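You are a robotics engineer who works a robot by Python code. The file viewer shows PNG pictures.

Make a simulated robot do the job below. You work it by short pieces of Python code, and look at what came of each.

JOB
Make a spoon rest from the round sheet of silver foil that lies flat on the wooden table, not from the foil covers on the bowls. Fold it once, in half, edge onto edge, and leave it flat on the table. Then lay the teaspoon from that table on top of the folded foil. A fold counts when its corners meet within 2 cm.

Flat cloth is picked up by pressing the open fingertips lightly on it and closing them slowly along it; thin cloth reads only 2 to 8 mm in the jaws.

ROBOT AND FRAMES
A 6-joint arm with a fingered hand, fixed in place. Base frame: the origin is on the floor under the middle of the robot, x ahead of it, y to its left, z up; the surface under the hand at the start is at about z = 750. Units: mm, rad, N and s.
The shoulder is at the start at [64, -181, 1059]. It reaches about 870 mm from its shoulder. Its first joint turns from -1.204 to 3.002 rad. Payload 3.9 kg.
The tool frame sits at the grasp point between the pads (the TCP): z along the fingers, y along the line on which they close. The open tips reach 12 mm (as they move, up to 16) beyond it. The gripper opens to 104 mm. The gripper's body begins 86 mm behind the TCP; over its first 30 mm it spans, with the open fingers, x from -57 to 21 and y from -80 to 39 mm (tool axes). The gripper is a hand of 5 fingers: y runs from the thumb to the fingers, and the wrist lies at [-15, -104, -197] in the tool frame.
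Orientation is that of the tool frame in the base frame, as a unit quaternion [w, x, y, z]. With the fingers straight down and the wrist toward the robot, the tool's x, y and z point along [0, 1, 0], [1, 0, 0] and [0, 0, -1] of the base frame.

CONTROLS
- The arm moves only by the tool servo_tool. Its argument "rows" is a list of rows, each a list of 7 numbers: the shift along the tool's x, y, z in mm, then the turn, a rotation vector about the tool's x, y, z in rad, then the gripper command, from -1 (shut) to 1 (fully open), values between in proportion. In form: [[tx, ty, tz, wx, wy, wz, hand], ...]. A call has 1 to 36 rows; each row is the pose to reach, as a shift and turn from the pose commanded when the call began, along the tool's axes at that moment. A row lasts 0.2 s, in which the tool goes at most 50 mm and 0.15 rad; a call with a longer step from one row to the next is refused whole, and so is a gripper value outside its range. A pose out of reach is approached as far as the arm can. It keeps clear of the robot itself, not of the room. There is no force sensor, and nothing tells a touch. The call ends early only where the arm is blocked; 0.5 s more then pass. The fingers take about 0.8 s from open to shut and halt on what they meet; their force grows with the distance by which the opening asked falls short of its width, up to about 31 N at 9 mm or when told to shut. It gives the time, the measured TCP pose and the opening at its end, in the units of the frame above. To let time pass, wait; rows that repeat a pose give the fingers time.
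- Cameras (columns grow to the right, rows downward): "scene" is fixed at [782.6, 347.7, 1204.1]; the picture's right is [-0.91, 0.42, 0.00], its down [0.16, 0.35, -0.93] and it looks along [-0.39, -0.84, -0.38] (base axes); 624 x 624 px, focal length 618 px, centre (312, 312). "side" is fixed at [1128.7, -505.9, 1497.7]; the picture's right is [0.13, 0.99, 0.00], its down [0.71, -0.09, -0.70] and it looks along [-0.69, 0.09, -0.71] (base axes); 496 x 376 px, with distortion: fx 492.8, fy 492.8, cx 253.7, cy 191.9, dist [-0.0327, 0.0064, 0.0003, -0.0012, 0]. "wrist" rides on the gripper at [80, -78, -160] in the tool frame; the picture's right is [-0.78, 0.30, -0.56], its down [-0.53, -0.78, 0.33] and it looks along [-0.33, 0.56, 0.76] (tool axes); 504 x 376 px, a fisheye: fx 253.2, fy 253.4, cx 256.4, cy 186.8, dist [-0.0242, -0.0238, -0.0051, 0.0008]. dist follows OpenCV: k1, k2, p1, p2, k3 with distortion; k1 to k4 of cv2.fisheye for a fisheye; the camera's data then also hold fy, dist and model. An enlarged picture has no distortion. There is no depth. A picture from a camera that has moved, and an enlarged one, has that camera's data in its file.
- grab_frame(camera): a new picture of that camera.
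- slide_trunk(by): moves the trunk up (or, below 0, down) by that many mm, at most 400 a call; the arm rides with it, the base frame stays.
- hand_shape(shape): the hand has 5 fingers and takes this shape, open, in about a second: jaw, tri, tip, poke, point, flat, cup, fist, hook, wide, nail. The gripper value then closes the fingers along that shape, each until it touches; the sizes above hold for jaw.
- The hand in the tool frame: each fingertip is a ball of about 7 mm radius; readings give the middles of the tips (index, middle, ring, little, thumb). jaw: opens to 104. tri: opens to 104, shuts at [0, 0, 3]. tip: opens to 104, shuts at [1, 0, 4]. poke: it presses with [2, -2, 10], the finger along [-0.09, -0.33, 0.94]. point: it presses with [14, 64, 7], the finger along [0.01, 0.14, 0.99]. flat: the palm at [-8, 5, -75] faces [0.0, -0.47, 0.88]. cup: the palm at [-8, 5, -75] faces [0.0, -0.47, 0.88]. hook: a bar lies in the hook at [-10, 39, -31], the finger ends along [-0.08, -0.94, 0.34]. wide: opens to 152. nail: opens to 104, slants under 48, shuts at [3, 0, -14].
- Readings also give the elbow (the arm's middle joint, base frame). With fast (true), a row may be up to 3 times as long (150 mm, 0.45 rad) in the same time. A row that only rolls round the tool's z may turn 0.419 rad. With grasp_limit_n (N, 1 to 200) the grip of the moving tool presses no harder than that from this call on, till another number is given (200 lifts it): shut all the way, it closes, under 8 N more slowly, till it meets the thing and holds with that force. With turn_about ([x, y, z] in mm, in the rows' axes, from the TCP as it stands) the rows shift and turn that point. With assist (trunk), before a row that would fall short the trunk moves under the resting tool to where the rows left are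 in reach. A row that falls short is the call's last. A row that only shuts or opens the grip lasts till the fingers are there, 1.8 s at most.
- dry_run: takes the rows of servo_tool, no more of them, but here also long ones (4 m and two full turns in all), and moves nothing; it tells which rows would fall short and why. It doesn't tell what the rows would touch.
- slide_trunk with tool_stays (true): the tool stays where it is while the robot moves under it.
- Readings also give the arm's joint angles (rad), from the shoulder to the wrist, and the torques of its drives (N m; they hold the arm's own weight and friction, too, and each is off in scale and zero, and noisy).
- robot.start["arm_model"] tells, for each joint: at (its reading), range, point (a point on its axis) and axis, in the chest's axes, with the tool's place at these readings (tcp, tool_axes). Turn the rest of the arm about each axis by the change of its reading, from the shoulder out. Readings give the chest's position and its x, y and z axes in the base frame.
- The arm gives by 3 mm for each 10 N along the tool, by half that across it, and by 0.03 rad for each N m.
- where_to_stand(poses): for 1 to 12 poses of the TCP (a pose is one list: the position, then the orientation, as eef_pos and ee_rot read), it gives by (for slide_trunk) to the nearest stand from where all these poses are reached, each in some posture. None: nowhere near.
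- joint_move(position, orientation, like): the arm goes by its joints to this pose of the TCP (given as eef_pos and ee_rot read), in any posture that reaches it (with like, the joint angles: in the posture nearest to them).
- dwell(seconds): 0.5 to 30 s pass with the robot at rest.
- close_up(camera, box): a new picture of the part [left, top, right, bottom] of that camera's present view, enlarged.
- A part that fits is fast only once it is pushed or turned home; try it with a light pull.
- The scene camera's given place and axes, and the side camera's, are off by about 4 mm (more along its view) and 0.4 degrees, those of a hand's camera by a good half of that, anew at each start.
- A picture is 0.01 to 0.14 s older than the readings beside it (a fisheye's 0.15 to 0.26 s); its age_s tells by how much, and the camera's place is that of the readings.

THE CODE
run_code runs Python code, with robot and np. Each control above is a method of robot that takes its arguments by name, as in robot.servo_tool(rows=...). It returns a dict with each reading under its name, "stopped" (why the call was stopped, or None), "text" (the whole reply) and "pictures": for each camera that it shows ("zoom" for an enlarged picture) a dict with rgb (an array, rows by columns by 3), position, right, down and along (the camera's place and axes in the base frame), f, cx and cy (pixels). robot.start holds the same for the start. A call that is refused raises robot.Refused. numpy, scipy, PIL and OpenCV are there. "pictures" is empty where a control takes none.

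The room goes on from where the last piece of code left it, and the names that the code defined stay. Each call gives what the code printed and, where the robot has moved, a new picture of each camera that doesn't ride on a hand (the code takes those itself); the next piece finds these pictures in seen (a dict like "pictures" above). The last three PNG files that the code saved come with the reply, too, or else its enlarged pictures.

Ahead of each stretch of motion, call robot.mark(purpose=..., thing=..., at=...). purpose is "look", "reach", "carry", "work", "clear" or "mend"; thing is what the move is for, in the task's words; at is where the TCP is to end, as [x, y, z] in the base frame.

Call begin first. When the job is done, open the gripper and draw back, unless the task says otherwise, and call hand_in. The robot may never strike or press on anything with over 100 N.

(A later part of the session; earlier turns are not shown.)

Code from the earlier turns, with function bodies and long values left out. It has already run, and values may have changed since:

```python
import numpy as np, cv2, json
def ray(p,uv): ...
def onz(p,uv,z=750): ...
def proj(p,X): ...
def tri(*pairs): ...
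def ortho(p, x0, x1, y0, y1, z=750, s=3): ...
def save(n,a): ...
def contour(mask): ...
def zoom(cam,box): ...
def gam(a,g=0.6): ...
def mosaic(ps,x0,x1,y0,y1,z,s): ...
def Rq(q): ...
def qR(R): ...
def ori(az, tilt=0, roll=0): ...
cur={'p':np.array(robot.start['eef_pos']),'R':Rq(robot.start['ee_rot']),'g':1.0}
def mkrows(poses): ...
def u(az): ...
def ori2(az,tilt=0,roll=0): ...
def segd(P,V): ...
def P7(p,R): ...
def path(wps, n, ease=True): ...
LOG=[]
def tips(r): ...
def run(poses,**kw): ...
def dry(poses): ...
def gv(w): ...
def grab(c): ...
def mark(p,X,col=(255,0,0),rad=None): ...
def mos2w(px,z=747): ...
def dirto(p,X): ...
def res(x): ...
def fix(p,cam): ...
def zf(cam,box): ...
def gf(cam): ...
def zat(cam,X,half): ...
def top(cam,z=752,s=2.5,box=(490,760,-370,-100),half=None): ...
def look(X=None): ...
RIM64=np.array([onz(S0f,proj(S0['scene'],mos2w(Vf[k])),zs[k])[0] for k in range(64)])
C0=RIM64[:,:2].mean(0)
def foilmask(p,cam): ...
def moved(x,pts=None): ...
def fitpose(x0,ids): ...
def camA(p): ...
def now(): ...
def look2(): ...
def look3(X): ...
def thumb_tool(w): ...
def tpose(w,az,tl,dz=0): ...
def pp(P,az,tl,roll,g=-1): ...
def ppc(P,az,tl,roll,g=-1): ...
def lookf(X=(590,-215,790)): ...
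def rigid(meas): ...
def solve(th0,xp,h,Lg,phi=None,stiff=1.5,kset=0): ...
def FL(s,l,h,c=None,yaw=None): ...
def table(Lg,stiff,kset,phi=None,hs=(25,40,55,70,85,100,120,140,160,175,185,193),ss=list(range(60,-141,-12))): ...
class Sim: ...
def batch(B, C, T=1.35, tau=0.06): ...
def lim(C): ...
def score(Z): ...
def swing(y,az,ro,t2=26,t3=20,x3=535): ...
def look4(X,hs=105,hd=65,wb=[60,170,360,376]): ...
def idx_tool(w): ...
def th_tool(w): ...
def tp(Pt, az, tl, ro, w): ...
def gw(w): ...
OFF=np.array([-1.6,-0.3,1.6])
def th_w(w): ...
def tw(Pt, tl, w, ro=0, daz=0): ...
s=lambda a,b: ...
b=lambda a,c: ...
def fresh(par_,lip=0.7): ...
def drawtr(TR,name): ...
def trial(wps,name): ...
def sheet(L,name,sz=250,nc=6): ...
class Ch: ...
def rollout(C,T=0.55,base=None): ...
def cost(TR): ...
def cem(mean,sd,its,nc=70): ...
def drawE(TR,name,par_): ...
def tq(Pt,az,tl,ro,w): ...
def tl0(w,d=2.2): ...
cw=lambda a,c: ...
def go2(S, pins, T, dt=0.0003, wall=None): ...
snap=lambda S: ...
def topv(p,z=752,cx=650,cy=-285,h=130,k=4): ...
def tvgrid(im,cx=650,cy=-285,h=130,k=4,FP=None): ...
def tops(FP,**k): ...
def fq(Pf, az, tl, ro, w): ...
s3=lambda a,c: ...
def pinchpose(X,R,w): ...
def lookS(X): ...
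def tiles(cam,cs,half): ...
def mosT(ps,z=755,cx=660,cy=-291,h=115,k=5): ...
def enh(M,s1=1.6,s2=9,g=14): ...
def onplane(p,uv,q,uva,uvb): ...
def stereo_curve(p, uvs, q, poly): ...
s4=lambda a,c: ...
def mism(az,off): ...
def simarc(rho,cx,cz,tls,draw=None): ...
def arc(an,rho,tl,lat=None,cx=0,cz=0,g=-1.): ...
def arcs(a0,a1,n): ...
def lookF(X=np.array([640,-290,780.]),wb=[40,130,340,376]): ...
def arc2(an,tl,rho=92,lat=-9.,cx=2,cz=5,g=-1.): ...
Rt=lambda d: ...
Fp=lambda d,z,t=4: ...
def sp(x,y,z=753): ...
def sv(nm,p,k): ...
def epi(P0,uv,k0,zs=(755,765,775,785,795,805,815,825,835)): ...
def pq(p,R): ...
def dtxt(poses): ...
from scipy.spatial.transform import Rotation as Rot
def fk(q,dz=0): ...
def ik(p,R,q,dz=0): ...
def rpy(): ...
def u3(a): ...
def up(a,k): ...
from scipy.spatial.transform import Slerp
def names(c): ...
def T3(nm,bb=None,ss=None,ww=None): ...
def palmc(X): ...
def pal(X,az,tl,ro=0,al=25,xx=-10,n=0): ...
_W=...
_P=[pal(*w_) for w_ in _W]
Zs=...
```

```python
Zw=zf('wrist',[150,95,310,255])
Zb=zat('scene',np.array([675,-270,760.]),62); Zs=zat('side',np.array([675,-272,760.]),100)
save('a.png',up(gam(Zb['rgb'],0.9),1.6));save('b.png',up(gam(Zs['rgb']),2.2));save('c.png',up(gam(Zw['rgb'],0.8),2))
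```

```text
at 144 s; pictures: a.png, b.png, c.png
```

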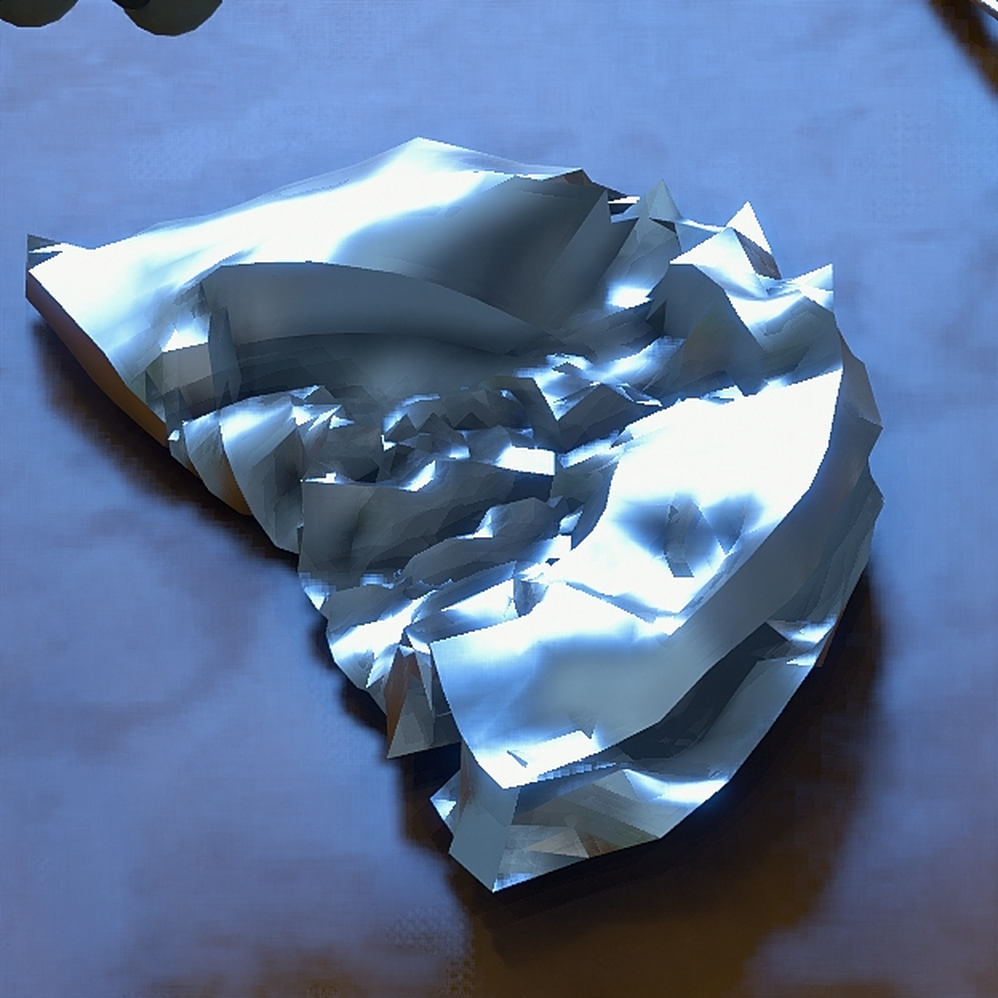

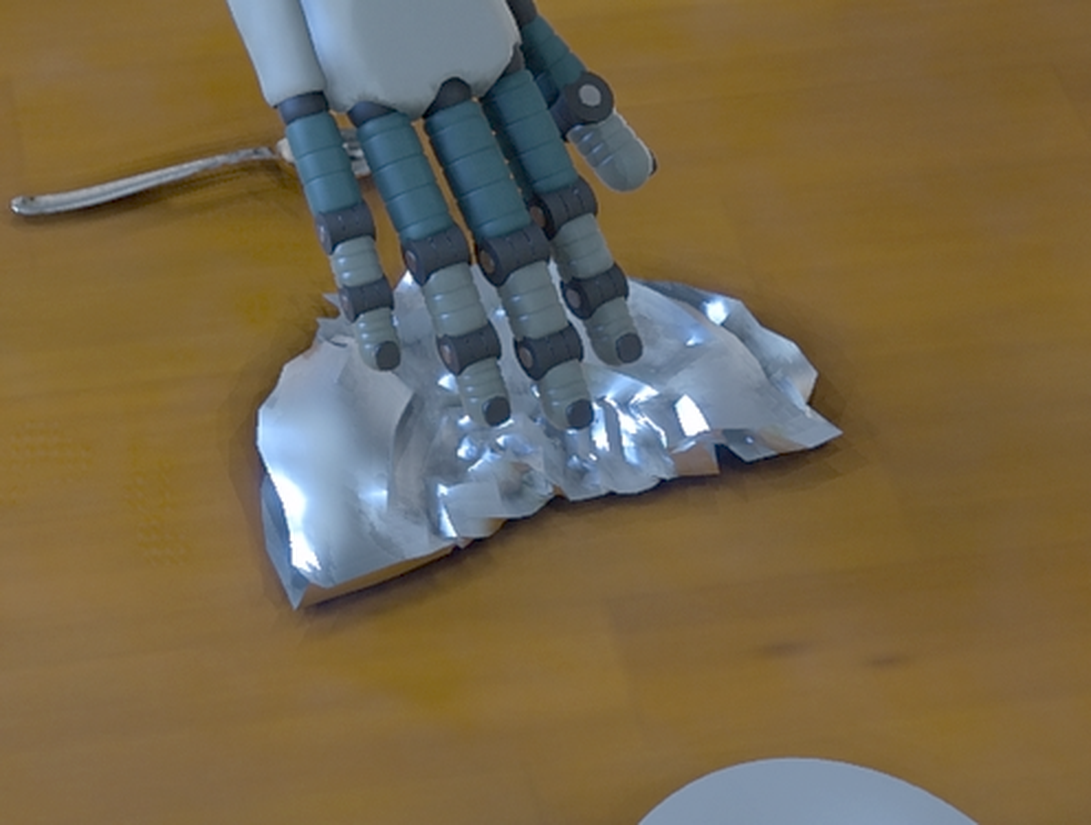

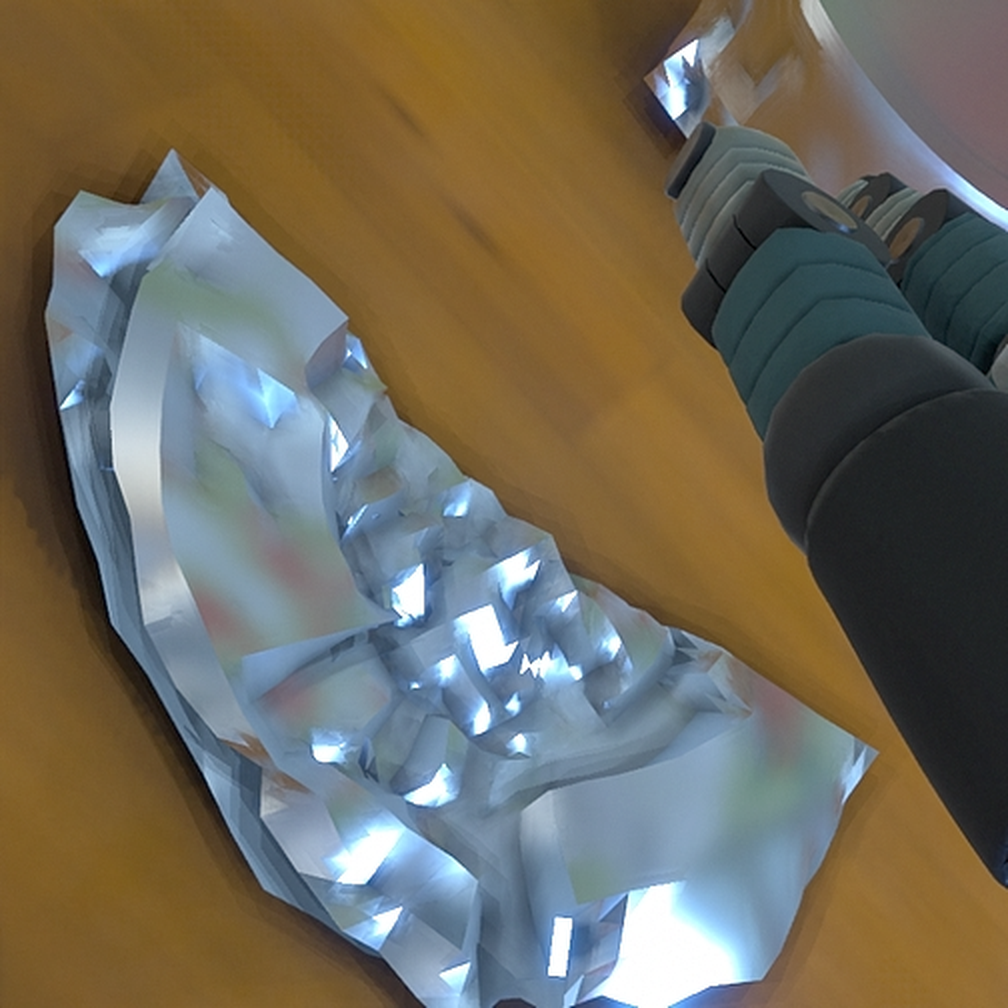

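```python
T3('right end',(27,236),(296,610),(879,752))
T3('right kink',(30,270),(312,583),(857,737))
T3('r top',(418,137),(259,408),(765,980))
T3('r2',(582,169),(287,366))
T3('r3',(662,179),(318,318))
T3('hem',(749,202),(322,297))
T3('ridge',(222,265),(395,540),(745,715))
T3('left end',(494,891),(842,433),(173,148))
T3('left a',(517,787),(785,395),(213,186))
T3('left peak',(430,643),(712,428),(346,318))
T3('left low',(661,838),(817,372),(80,191))
T3('left low2',(730,780),(795,342),(55,228))
T3('left rim',(663,719),(735,335),(147,272))
T3('mid rim',(882,425),None,(225,745))
T3('mid low',(883,500),None,(112,622))
T3('mid low',(883,500),None,(262,888))
T3('cr',(388,758),(718,473),(385,388))
T3('cr',(298,552),(572,500),(552,535))
T3('cr',(168,440),(462,546),(680,630))
_low=[(55,228),(47,318),(66,440),(112,622),(150,680),(205,780),(262,888),(330,930),(385,960)]
_lowS=np.array([(494,891),(661,838),(730,780),(815,668),(845,610),(868,565),(883,500),(868,460),(882,425)])/1.6
print(stereo_curve(Zw,[np.array(p_)/2 for p_ in _low],Zb,_lowS).round(1))
_top=[(147,272),(125,330),(110,410),(115,470),(140,560),(145,630),(180,690),(225,745)]
_topS=np.array([(517,787),(600,750),(663,719),(700,680),(770,622),(830,560),(866,480),(882,425),(862,365),(835,320),(832,264)])/1.6
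print(stereo_curve(Zw,[np.array(p_)/2 for p_ in _top],Zb,_topS).round(1))
```

```text
right end [ 731. -366.  762.] [3.5 3.  1.5]
right kink [ 728. -359.  763.] [1.1 2.  1.1]
r top [ 665. -365.  766.] [0.6 0.9 1.1]
r2 [ 644. -351.  761.] [2.2 2.2]
r3 [ 632. -338.  765.] [0. 0.]
hem [ 619. -333.  759.] [0.5 0.5]
ridge [ 708. -334.  765.] [7.3 8.  1.7]
left end [ 697. -182.  764.] [0.8 1.1 1.1]
left a [ 689. -196.  771.] [2.9 3.3 1.2]
left peak [ 694. -226.  771.] [1.1 1.5 1.7]
left low [ 674. -182.  764.] [0.9 1.2 1.3]
left low2 [ 663. -187.  766.] [0.9 1.6 1.6]
left rim [ 665. -204.  770.] [4.4 4.8 1.3]
mid rim [ 620. -268.  760.] [3.1 3.1]
mid low [ 624. -245.  761.] [0.7 0.7]
mid low [ 618. -289.  734.] [6.2 6.2]
cr [ 703. -230.  755.] [2.4 7.8 8.9]
cr [ 706. -276.  758.] [2.  4.7 5.5]
cr [ 717. -312.  757.] [0.4 2.2 2.4]
[[ 637.5 -201.4  798.8    0.5]
 [ 642.  -203.9  775.9    0.1]
 [ 633.6 -219.5  769.8    2.5]
 [ 628.5 -243.2  750.8    0. ]
 [ 622.5 -254.7  757.9    0.1]
 [ 618.2 -271.9  756.6    8.9]
 [ 616.8 -290.8  748.    28.9]
 [ 620.1 -303.6  748.    65.1]
 [ 623.4 -313.8  748.    94.9]]
[[ 667.9 -202.   768.6    0.3]
 [ 654.8 -209.5  770.8    0.3]
 [ 629.5 -224.4  790.1    0.2]
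 [ 637.9 -226.7  767.3    0.1]
 [ 624.9 -241.6  776.2    0.1]
 [ 625.3 -248.6  762.5    2.2]
 [ 620.4 -259.3  766.5    0.4]
 [ 619.2 -270.   767.     0.3]]
at 144 s; pictures: none, as the robot has not moved
```

```python
print(len(LOG), type(LOG[-1]), list(LOG[-1].keys()) if isinstance(LOG[-1],dict) else None)
for i_,L_ in enumerate(LOG):
    r_=L_ if isinstance(L_,dict) else [x for x in L_ if isinstance(x,dict)][0]
    if r_.get('shape')=='wide':
        t_=tips(r_); M_=Rq(r_['ee_rot']).as_matrix()
        print(i_,r_['clock'],'w',r_['grip_width'],'az',round(np.degrees(np.arctan2(M_[1,1],M_[0,1]))),'tl',round(np.degrees(np.arcsin(M_[2,1])),1),'z',t_[[0,1,2,4],2].round(1),'tool z',np.array(r_['fingertips'])[[0,1,2,4],2])
for w_ in (10,40,70,100,120,150):
    p_=fq(np.array([680,-310,757.3]),0,0,1,w_); print(w_,(p_[0]+OFF).round(1),th_tool(w_).round(1),round(tl0(w_),2))
_rr=np.linalg.norm(RIM64[:,:2]-C0,axis=1); print(_rr.round(0))
```

```text
53 <class 'tuple'> None
10 [ 667.8 -310.1  761.3] [  0.  -12.2   2.6] 5.17
40 [ 652.8 -310.1  761.3] [  0.  -27.2   2.6] 2.32
70 [ 637.8 -310.1  761.3] [  0.  -42.2   2.6] 1.49
100 [ 622.8 -310.1  761.3] [  0.  -57.2   2.6] 1.1
120 [ 612.8 -310.1  761.3] [  0.  -67.2   2.6] 0.94
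150 [ 597.8 -310.1  761.3] [  0.  -82.2   2.6] 0.77
[110. 105. 105. 102. 101. 100. 100.  98.  98.  99.  96.  99.  98.  98.  99. 100.  97. 100. 101.  98. 111. 109. 113. 112. 107. 109. 104. 103.  99.  99.  98.
  95.  95.  93.  97. 101. 101. 102. 101.  97. 100. 104. 107. 108. 106. 104. 108. 105. 104. 102. 103.  99. 101.  96.  97. 102. 108. 109. 106. 111. 108. 112.
 111. 110.]
at 144 s; pictures: none, as the robot has not moved
```

```python
print([type(x) for x in LOG[-1]])
for i_,L_ in enumerate(LOG):
    ds=[x for x in L_ if isinstance(x,dict) and 'eef_pos' in x]
    if not ds: continue
    r_=ds[0]
    if r_.get('shape')=='wide':
        t_=tips(r_); M_=Rq(r_['ee_rot']).as_matrix()
        cs=[x for x in L_ if isinstance(x,dict) and 'p' in x]
        print(i_,r_['clock'],'w',r_['grip_width'],'az',round(np.degrees(np.arctan2(M_[1,1],M_[0,1]))),'tl',round(np.degrees(np.arcsin(M_[2,1])),1),'z',t_[[0,1,2,4],2].round(1),'tool z',np.array(r_['fingertips'])[[0,1,2,4],2], (np.array(r_['eef_pos'])-cs[0]['p']).round(1) if cs else '')
```

```text
[<class 'dict'>, <class 'dict'>]
21 54.7 w 95.1 az 15 tl -0.1 z [776.3 777.1 779.5 776.8] tool z [3.3 2.5 0.1 3. ] [-2.  -1.2  0.3]
22 58.2 w 88.1 az 15 tl 0.9 z [757.6 758.2 762.6 758.1] tool z [5.2 4.6 0.2 3.1] [-2.3  0.5  3.5]
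23 62.6 w 53.4 az 48 tl 0.0 z [818.5 819.6 824.1 819.7] tool z [ 4.7  3.6 -0.8  3.5] [-0.9 -1.1  1.2]
24 65.0 w 8.8 az 74 tl 5.2 z [761.9 761.2 764.1 760. ] tool z [3.7 4.2 1.  3.2] [-0.7 -1.2  6. ]
25 68.8 w 97.7 az 74 tl 1.2 z [759.  758.4 761.7 758.7] tool z [3.3 3.6 0.1 1.1] [-1.7 -1.2  2.6]
26 72.8 w 9.6 az 27 tl 5.4 z [760.1 760.5 763.9 759.7] tool z [4.6 3.8 0.2 2.5] [-0.8 -2.   5. ]
27 76.5 w 95.2 az 27 tl 1.3 z [759.  758.1 761.9 757.8] tool z [3.8 4.4 0.2 2.3] [-1.2  0.9  3. ]
28 79.5 w 8.8 az 12 tl -0.1 z [759.3 759.5 764.  759.6] tool z [ 4.4  3.9 -0.9  4. ] [-2.3 -0.4  5.2]
29 82.9 w 103.0 az 12 tl 0.3 z [756.2 756.  759.8 758. ] tool z [4.7 4.7 0.6 2.3] [-0.4  1.6  2.1]
30 87.9 w 29.0 az -4 tl -0.2 z [785.6 784.  787.9 786.2] tool z [3.5 4.6 0.1 2.9] [-3.6  2.   1.2]
31 89.1 w 29.0 az -4 tl -0.2 z [761.2 759.5 763.4 761.8] tool z [3.5 4.6 0.1 2.9] [-0.5  1.5  0.8]
32 91.1 w 0.2 az -4 tl -0.3 z [760.8 760.2 764.3 761.8] tool z [ 4.1  4.1 -0.6  3. ] [-0.5  1.5  0.9]
33 92.4 w 0.2 az -4 tl -0.3 z [775.6 776.5 780.6 778.1] tool z [ 5.6  4.1 -0.6  3. ] [0.  0.2 1.2]
34 96.4 w 0.2 az 7 tl -0.2 z [772.8 772.8 776.8 773.9] tool z [ 4.7  4.1 -0.6  3.4] [-1.9  0.7  0.3]
35 97.5 w 0.2 az 7 tl -0.1 z [759.5 758.8 763.6 761.1] tool z [ 4.7  4.8 -0.6  2.9] [-3.1  2.8  0.3]
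36 99.3 w 11.7 az 7 tl -0.2 z [781.3 779.6 782.8 781.7] tool z [3.1 4.1 0.3 2.5] [-2.5 -0.4  0.5]
37 102.4 w 16.7 az 2 tl 0.2 z [784.9 784.9 787.9 786.4] tool z [4.2 4.2 1.2 2.5] [-3.2  0.4  0.7]
38 104.8 w 16.7 az 2 tl 0.1 z [762.6 762.6 765.7 764.3] tool z [4.2 4.2 1.2 2.5] [-3.3  1.5  0.8]
39 106.2 w 0.1 az 2 tl 0.1 z [762.2 762.4 765.  762.1] tool z [4.3 4.1 1.5 4.4] [-2.8  2.2  1.5]
40 109.2 w 0.1 az 2 tl 2.4 z [840.4 840.6 842.6 839.6] tool z [4.2 3.7 1.5 4.4] [-2.2  0.4 -0.5]
41 112.3 w 0.1 az 3 tl 27.5 z [844.6 844.9 846.9 839.5] tool z [4.2 3.7 1.5 4.4] [-1.7  0.2  1.6]
42 114.3 w 0.1 az 17 tl 42.7 z [821.1 818.6 817.9 812.8] tool z [4.2 3.7 1.5 4.4] [-1.8  0.   2. ]
43 116.6 w 0.1 az 23 tl 50.3 z [786.5 785.6 785.6 778.7] tool z [4.5 3.7 1.5 4.1] [-1.2  0.3 -0. ]
44 119.6 w 20.3 az 22 tl 37.7 z [818.6 816.8 819.1 796.2] tool z [ 3.8  3.8 -0.4  3.4] [-2.3  1.5  0.1]
45 124.2 w 36.8 az 30 tl -9.8 z [758.  756.2 760.  767. ] tool z [3.  4.5 0.4 2.6] [-2.3  0.4  1.3]
46 127.2 w 38.9 az 30 tl 6.8 z [765.  765.  769.1 760.6] tool z [ 4.3  4.1 -0.4  2.3] [-3.8 -0.3  5.3]
47 130.0 w 39.7 az 23 tl 15.8 z [850.8 852.5 857.9 837.7] tool z [ 4.3  4.1 -0.4  2.8] [-1.3 -0.4  0.1]
at 144 s; pictures: none, as the robot has not moved
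```

```python
FA=np.array([682,-312,758.2]); AZ1=-80
def ease(n): 
    x=np.linspace(0,1,n+1)[1:]; return x*x*(3-2*x)
_pe,_Re,_=fq(FA+[0,0,32],AZ1,0,1,6)
_p0=cur['p'].copy(); _sl=Slerp([0,1],Rot.concatenate([cur['R'],_Re]))
_f=0.45*ease(15)+0.55*np.linspace(0,1,16)[1:]
_ws=np.r_[np.linspace(140,6,10),[6]*5]
_P=[(np.r_[_p0[:2]+f_*(_pe[:2]-_p0[:2]),_p0[2]+f_**2*(_pe[2]-_p0[2])],_sl(f_),gw(w_)) for f_,w_ in zip(_f,_ws)]
_P+=[fq(FA+[0,0,z_],AZ1,0,1,w_) for z_,w_ in ((23,6),(15,10),(8,10),(3,10),(0,10))]
_S=[fq(FA-[0,0,min(1.9,(w_-10)/32)],AZ1,0,1,w_) for w_ in np.arange(16,113,6)]
print(dtxt(_P+_S[::4]+_S[-1:]))
robot.mark(purpose='reach',thing='silver foil',at=[float(x) for x in _P[-1][0].round(0)])
_r=robot.hand_shape(shape='wide'); cur['g']=1.0; print(_r['grip_width'],_r['eef_pos'])
Zb,Zs,Zw=lookF([672,-275,765],wb=[130,90,370,330])
```

```text
every row is in reach
fingertips at the last pose, as now bent (base frame): [[698.0, -341.0, 784.0], [679.0, -355.0, 779.0], [654.0, -350.0, 783.0], [629.0, -332.0, 795.0], [719.0, -297.0, 808.0]]
127.8 [627.5, -316.0, 819.4]
at 145 s; pictures: scene, side, a.png, b.png, c.png
```

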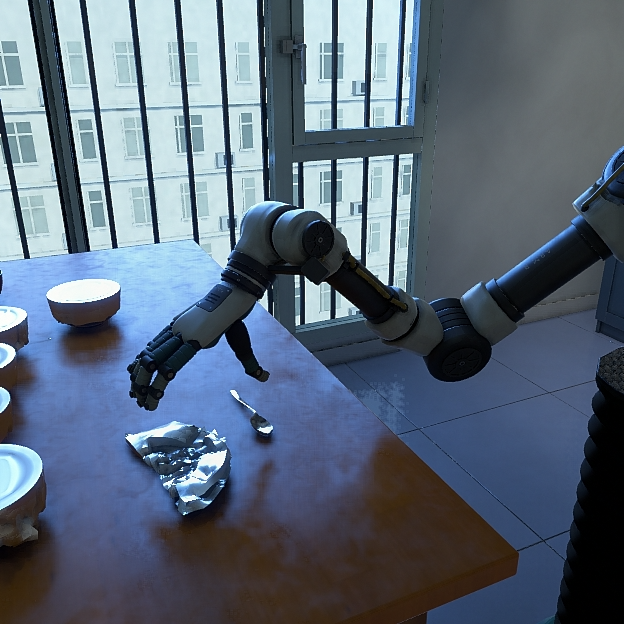

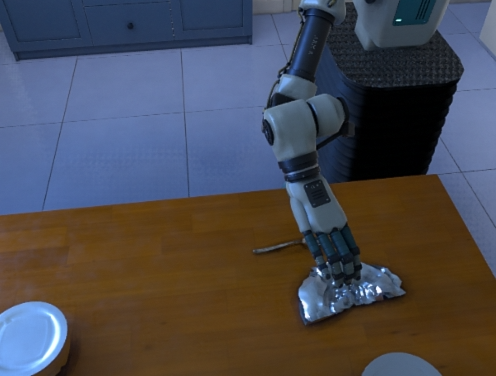

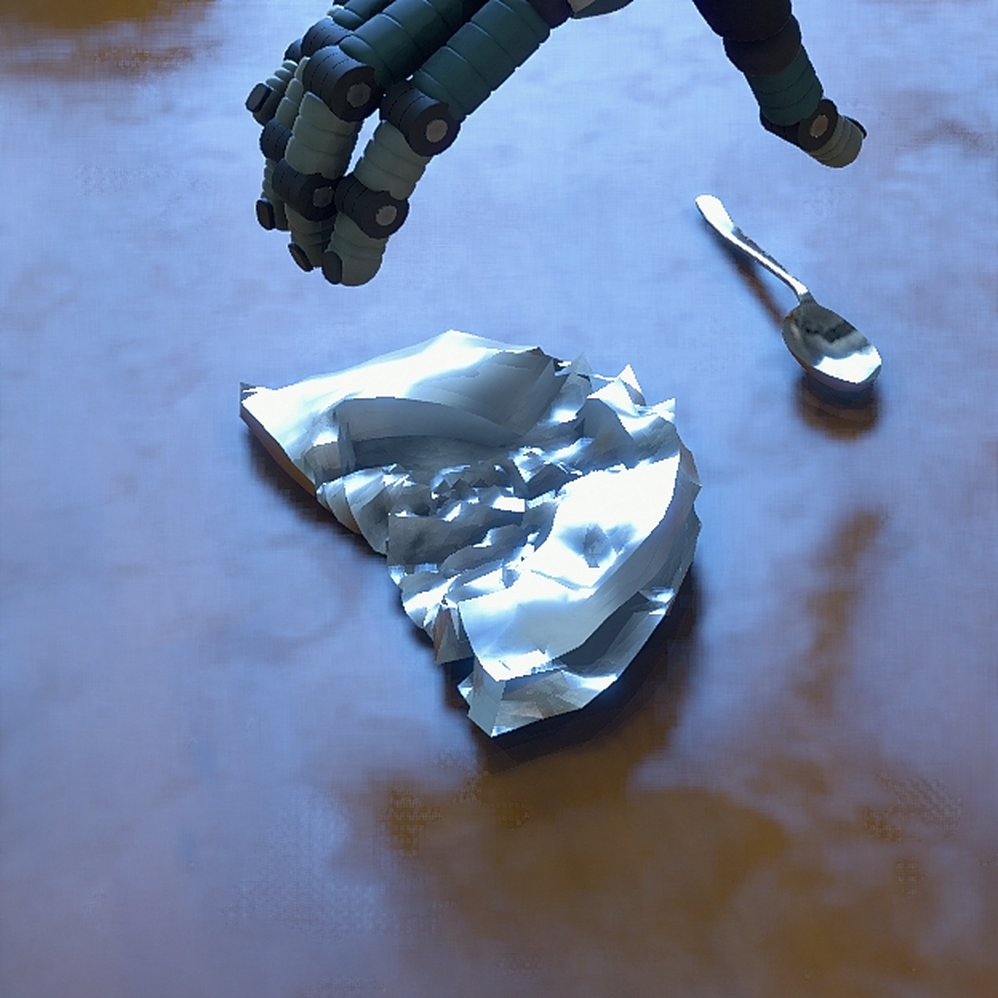

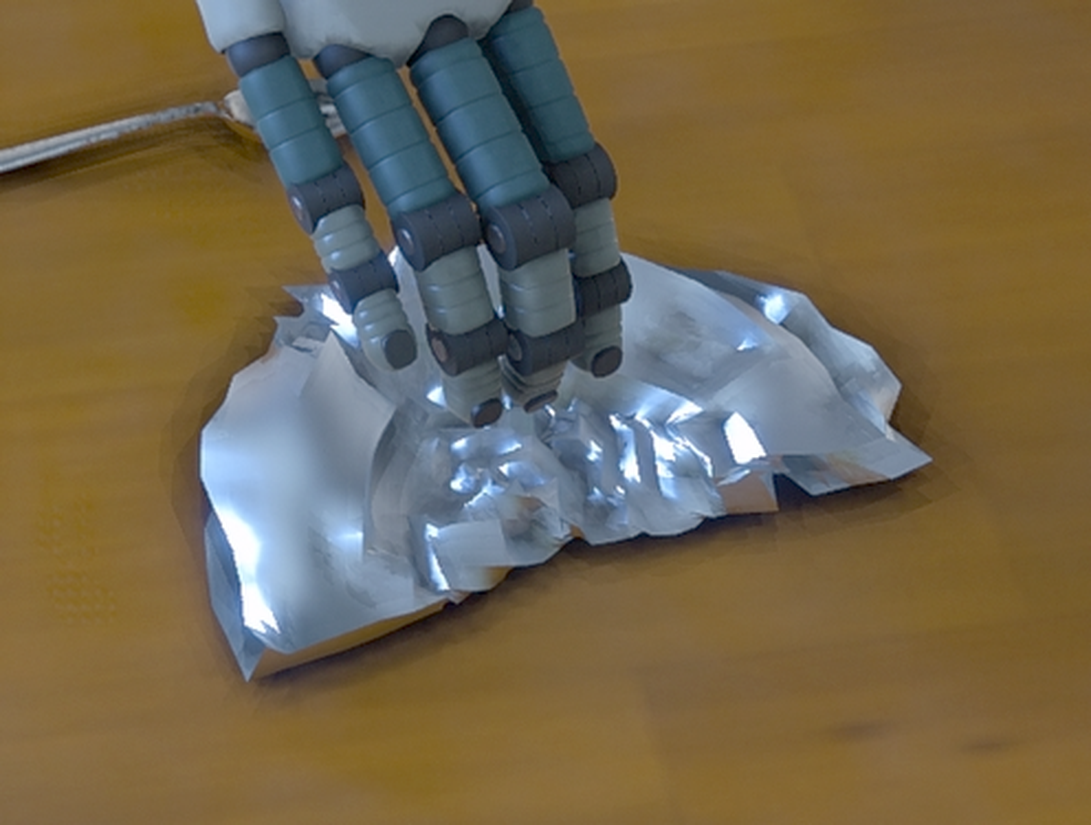

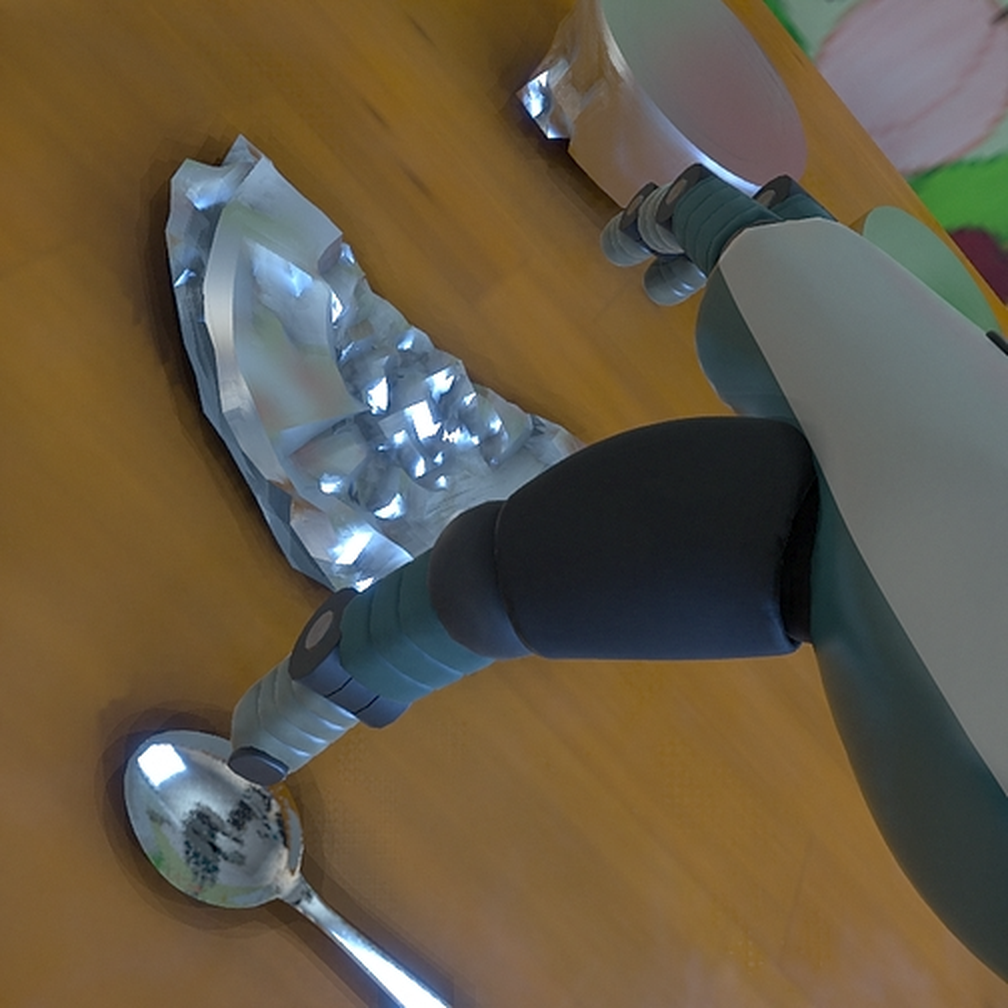

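```python
_ws=np.r_[np.linspace(120,6,10),[6]*5]
_P=[(p_[0],p_[1],gw(w_)) for p_,w_ in zip(_P[:15],_ws)]+_P[15:]
if dry(_P):
    _r=run(_P,grasp_limit_n=8)
    Zb,Zs,Zw=lookF([672,-275,765],wb=[130,130,370,370])
```

```text
every row is in reach
stopped None t 149.8 pos [680.2, -298.0, 762.5] err [-1.21  1.7   1.9 ] roterr [ 0.05 -0.19 -0.21] w 10.7
 tips [[5.3, 11.9, 2.9], [-10.9, 12.0, 3.8], [-26.9, 13.7, 1.2], [-43.0, 14.3, -12.0], [-0.4, -12.3, 3.9]]
 tips base [[687.6, -308.8, 759.7], [671.7, -311.7, 758.5], [656.2, -316.2, 760.9], [677.7, -286.0, 758.6]]
 tq [17.4, 1.55, 0.36, 6.28, -1.09, 0.0, -0.28] chest [27.6, -2.2, 1066.9]
at 150 s; pictures: scene, side, a.png, b.png, c.png
```

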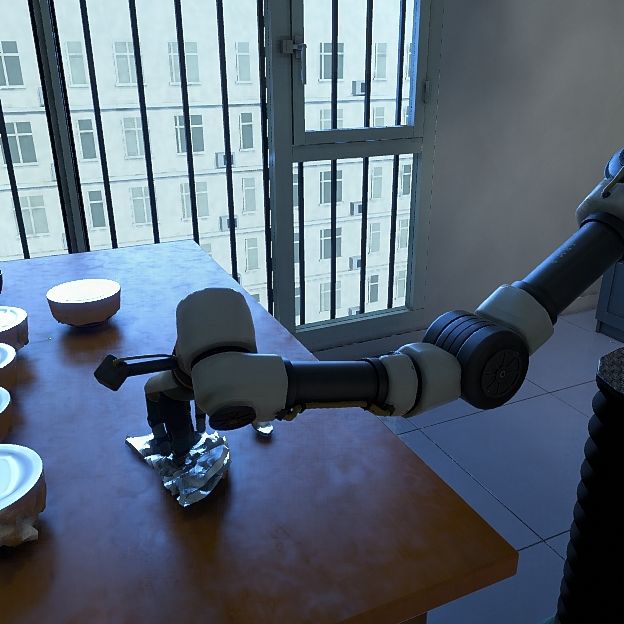

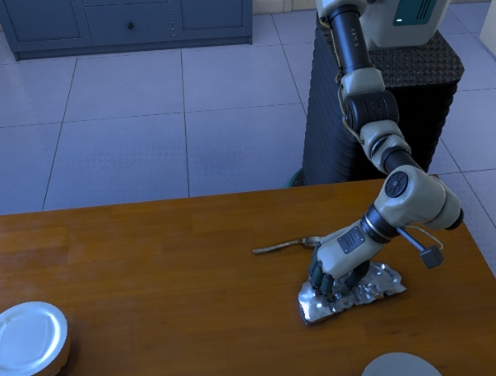

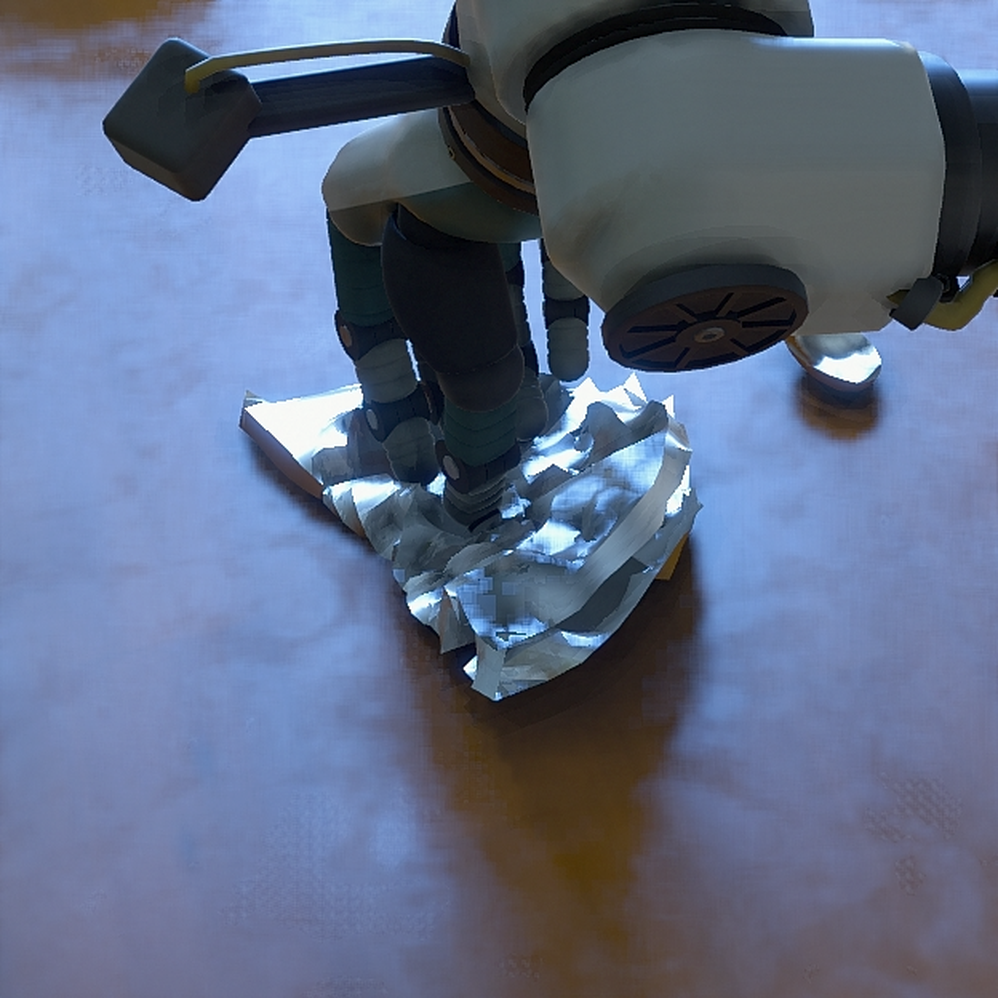

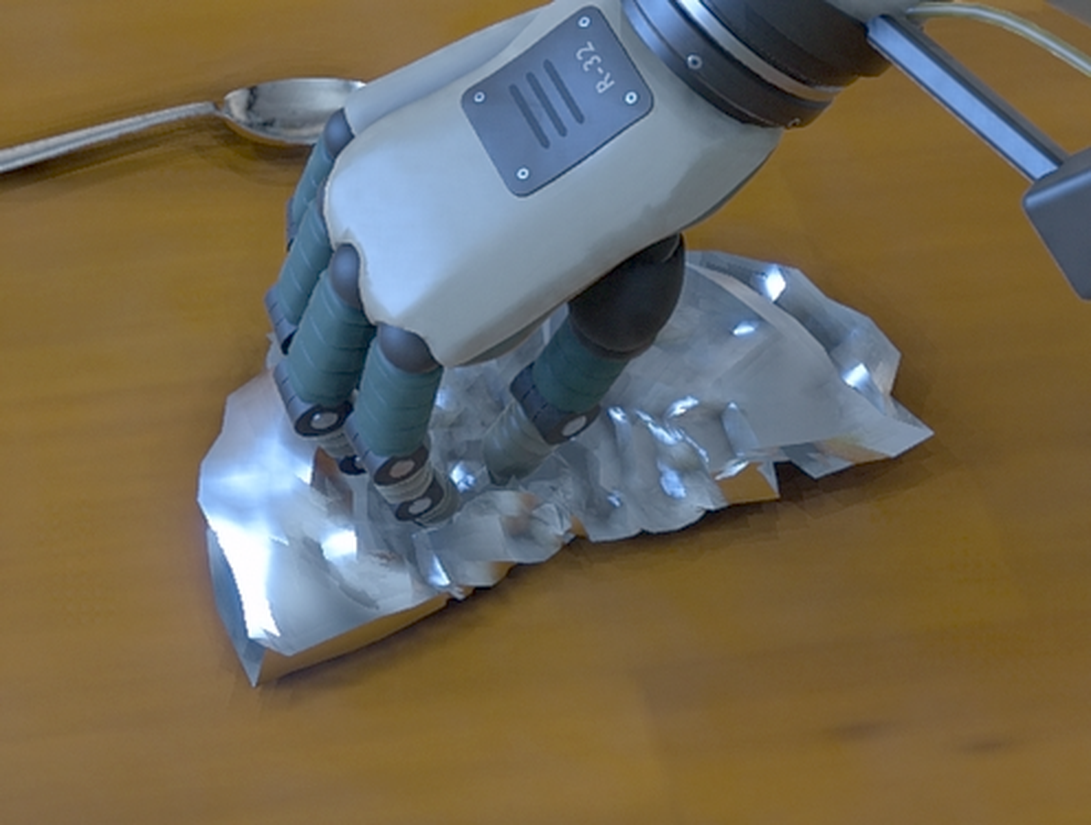

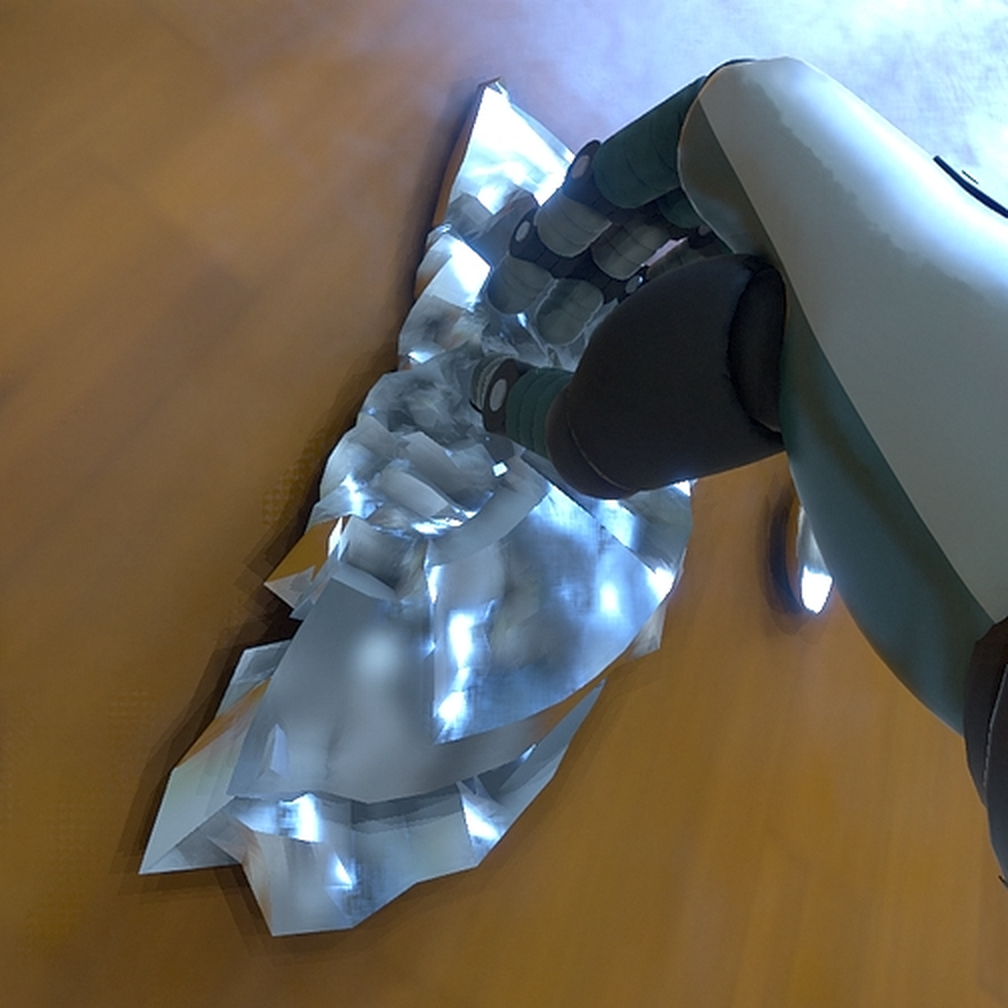

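```python
_S=[fq(FA-[0,0,min(2.2,1.2+(w_-10)/60)],AZ1,-np.degrees(1.2/(w_+14)),1,w_) for w_ in np.r_[14,np.arange(19,113,6)]]
if dry(_S):
    robot.mark(purpose='work',thing='silver foil',at=[float(x) for x in _S[-1][0].round(0)])
    _r=run(_S,grasp_limit_n=8)
    Zb,Zs,Zw=lookF([672,-265,765],wb=[130,110,370,350])
```

```text
every row is in reach
stopped None t 153.6 pos [669.9, -249.6, 760.3] err [-2.92  1.39  1.3 ] roterr [-0.17 -0.16 -0.1 ] w 109.9
 tips [[6.3, 61.0, 1.7], [-10.9, 66.4, 2.2], [-28.0, 61.5, -1.9], [-43.1, 59.8, -21.3], [0.1, -62.0, 0.0]]
 tips base [[686.8, -308.5, 758.3], [670.8, -316.9, 757.5], [653.1, -315.1, 761.4], [659.1, -188.5, 760.7]]
 tq [16.86, -0.74, 0.37, 6.55, -0.91, -0.02, -0.25] chest [27.5, -1.9, 1066.9]
at 154 s; pictures: scene, side, a.png, b.png, c.png
```

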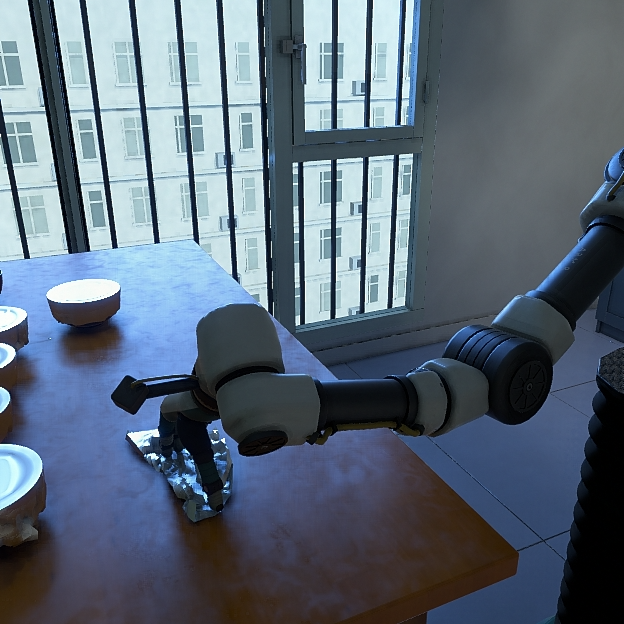

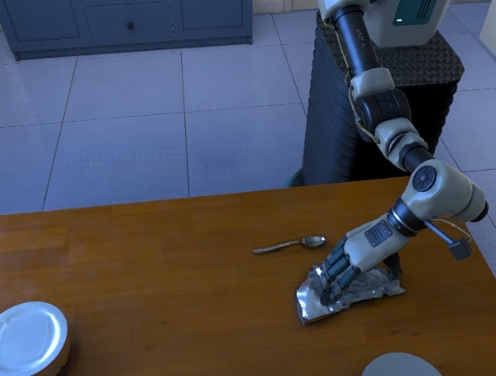

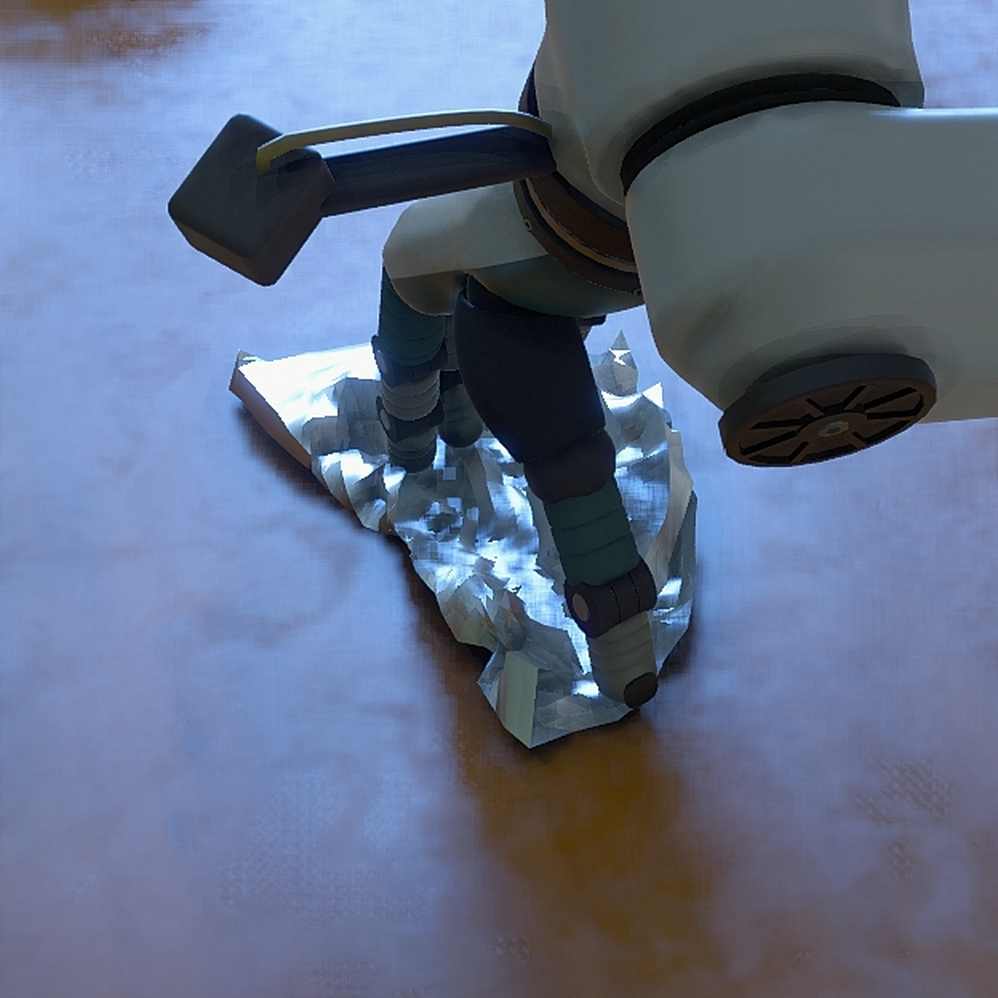

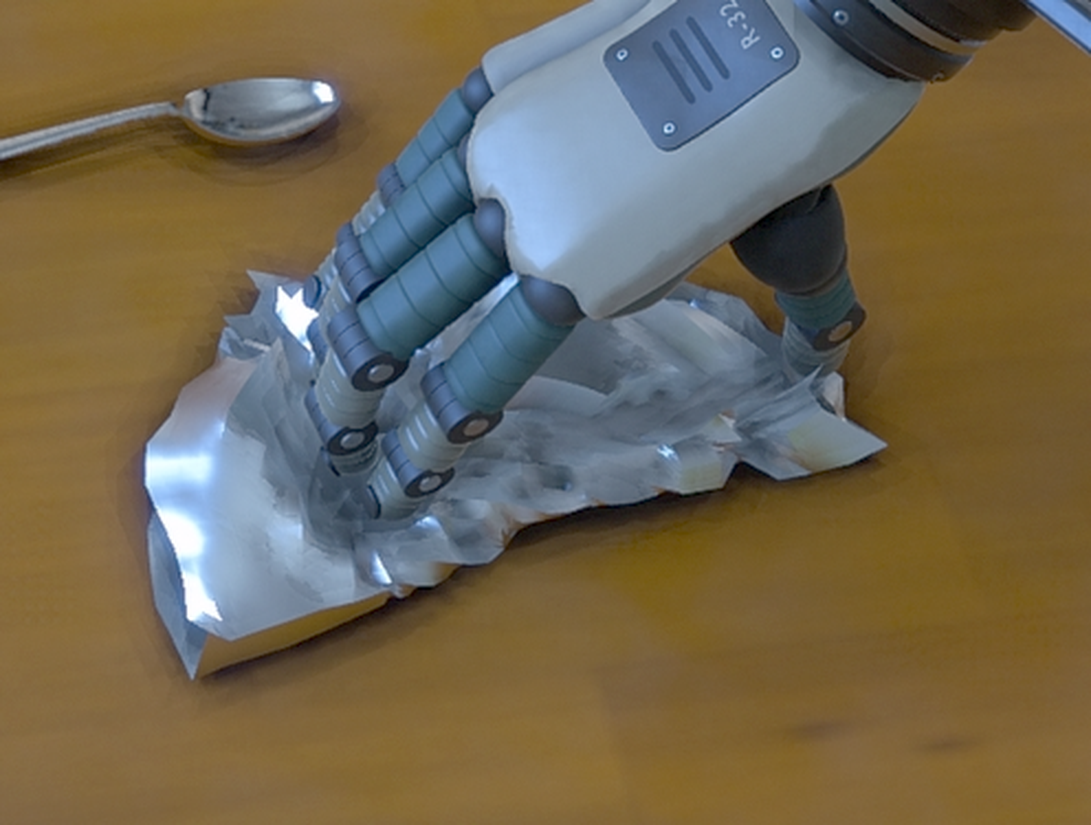

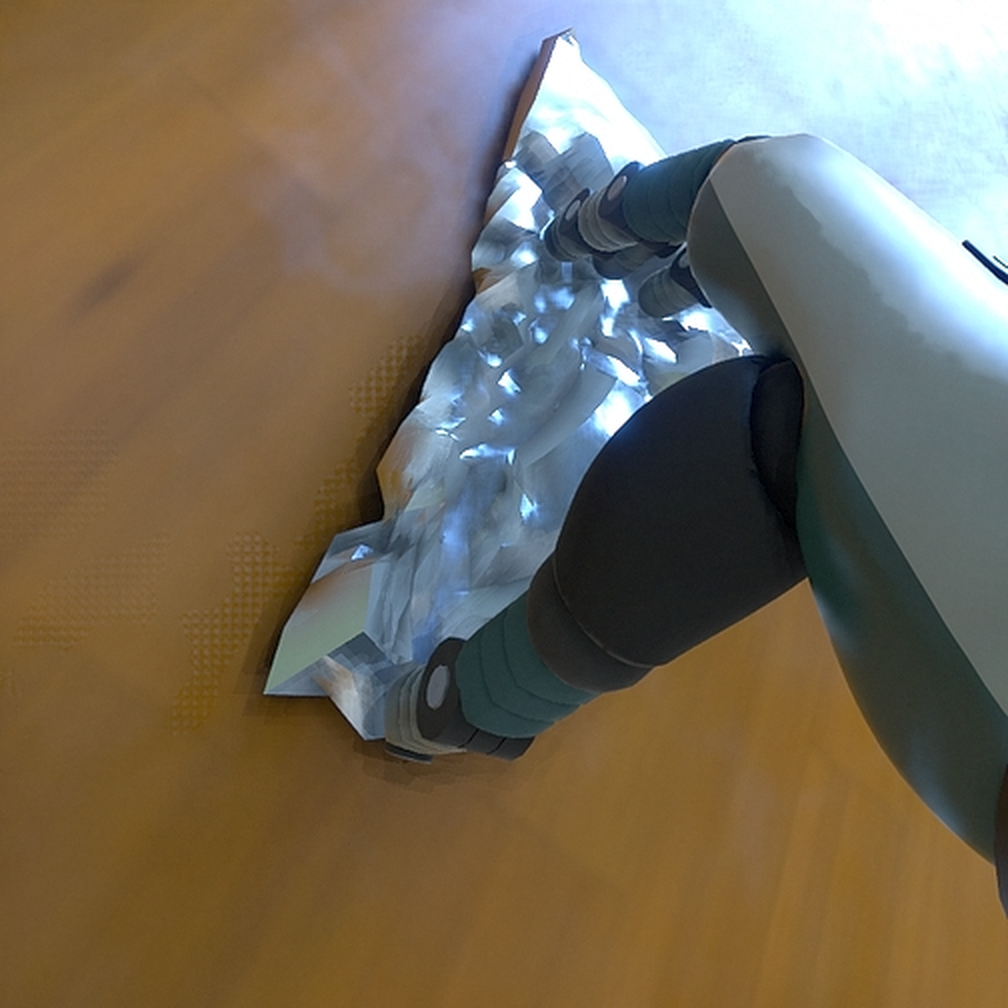

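```python
T3('right end',(238,349),(195,678),(573,29))
T3('right kink',(238,368),(230,640),(543,41))
T3('left end',(530,748),(887,447),(264,694))
T3('left a',(538,668),(822,408),(365,632))
T3('cr',(478,682),(780,478),(335,533))
T3('cr',(458,640),(722,485),(377,475))
T3('cr',(362,525),(500,555),(472,265))
T3('cr',(312,470),(400,597),(503,162))
T3('hem',(622,331),(247,270))
for ss in [(195,678),(300,637),(400,597),(450,570),(500,555),(520,527),(600,505),(665,490),(722,485),(780,478),(887,447)]: print('crease',ss,np.ravel(onz(Zs,s(*ss),756)).round(0))
for ss,z_ in [((160,610),757),((147,530),757),((146,450),768),((185,385),765),((228,315),762)]: print(ss,np.ravel(onz(Zs,s(*ss),z_)).round(0))
```

```text
right end [ 727. -371.  763.] [3.2 6.3 3.9]
right kink [ 727. -359.  765.] [2.2 1.1 2.9]
left end [ 688. -176.  756.] [0.3 1.  1. ]
left a [ 680. -193.  765.] [0.5 0.5 1. ]
cr [ 693. -207.  755.] [0.2 0.4 0.6]
cr [ 694. -222.  757.] [1.  0.8 1.6]
cr [ 705. -284.  754.] [2.3 0.6 2.7]
cr [ 715. -313.  757.] [0.5 0.8 1.3]
hem [ 619. -332.  766.] [0. 0.]
crease (195, 678) [ 730. -368.  756.]
crease (300, 637) [ 722. -340.  756.]
crease (400, 597) [ 715. -313.  756.]
crease (450, 570) [ 709. -298.  756.]
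crease (500, 555) [ 707. -285.  756.]
crease (520, 527) [ 699. -278.  756.]
crease (600, 505) [ 696. -256.  756.]
crease (665, 490) [ 694. -238.  756.]
crease (722, 485) [ 694. -223.  756.]
crease (780, 478) [ 694. -207.  756.]
crease (887, 447) [ 689. -177.  756.]
(160, 610) [ 711. -373.  757.]
(147, 530) [ 688. -372.  757.]
(146, 450) [ 672. -370.  768.]
(185, 385) [ 652. -355.  765.]
(228, 315) [ 630. -339.  762.]
at 154 s; pictures: none, as the robot has not moved
```

```python
def wcur(): return (cur['g']+1)*76
def hop(land,hz=26,nmove=6,wl=6):
    """lift, close in the air while moving over, then land. land(z,w) gives the pose"""
    p0_,R0_,w0_=cur['p'].copy(),cur['R'],wcur()
    out=[(p0_+[0,0,z_],R0_,cur['g']) for z_ in (5,13,21)]
    pe_,Re_,_=land(hz,wl); sl_=Slerp([0,1],Rot.concatenate([R0_,Re_]))
    ff=0.5*ease(nmove)+0.5*np.linspace(0,1,nmove+1)[1:]
    ww=np.interp(np.arange(1,nmove+1),[0,min(nmove,max(3,(w0_-wl)/20))],[w0_,wl])
    pa_=p0_+[0,0,hz+2]
    out+=[(pa_+f_*(pe_-pa_),sl_(f_),gw(w_)) for f_,w_ in zip(ff,ww)]
    out+=[land(z_,w_) for z_,w_ in ((20,wl),(13,10),(7,10),(2.5,10),(0,10))]
    return out
TA=np.array([687.5,-271,757.6]); AZ2=-75
_P=hop(lambda z_,w_: tq(TA+[0,0,z_],AZ2,np.degrees(1.2/(w_+14)),1,w_))
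_S=[tq(TA-[0,0,min(2.4,0.8+(w_-10)/50)],AZ2,np.degrees(1.4/(w_+14)),1,w_) for w_ in np.r_[14,np.arange(19,98,6)]]
print(dtxt(_P+_S[::3]+_S[-1:])[:60])
if dry(_P):
    robot.mark(purpose='reach',thing='silver foil',at=[float(x) for x in _P[-1][0].round(0)])
    _r=run(_P,grasp_limit_n=8)
    Zb,Zs,Zw=lookF([672,-275,765],wb=[130,120,380,370])
```

```text
every row is in reach
fingertips at the last pose, as now be
every row is in reach
stopped None t 157.1 pos [690.7, -281.4, 761.0] err [-1.48  0.96  1.79] roterr [ 0.03  0.36 -0.03] w 9.4
 tips [[5.4, 6.2, 2.9], [-10.7, 10.6, 3.4], [-27.9, 6.0, 0.8], [-41.9, 8.1, -12.7], [-0.1, -5.4, 0.2]]
 tips base [[697.6, -286.1, 758.5], [683.2, -294.6, 757.9], [665.4, -294.5, 759.8], [689.2, -276.2, 760.5]]
 tq [16.61, 0.35, 0.21, 6.11, -1.05, 0.14, -0.2] chest [27.5, -2.0, 1066.9]
at 157 s; pictures: scene, side, a.png, b.png, c.png
```

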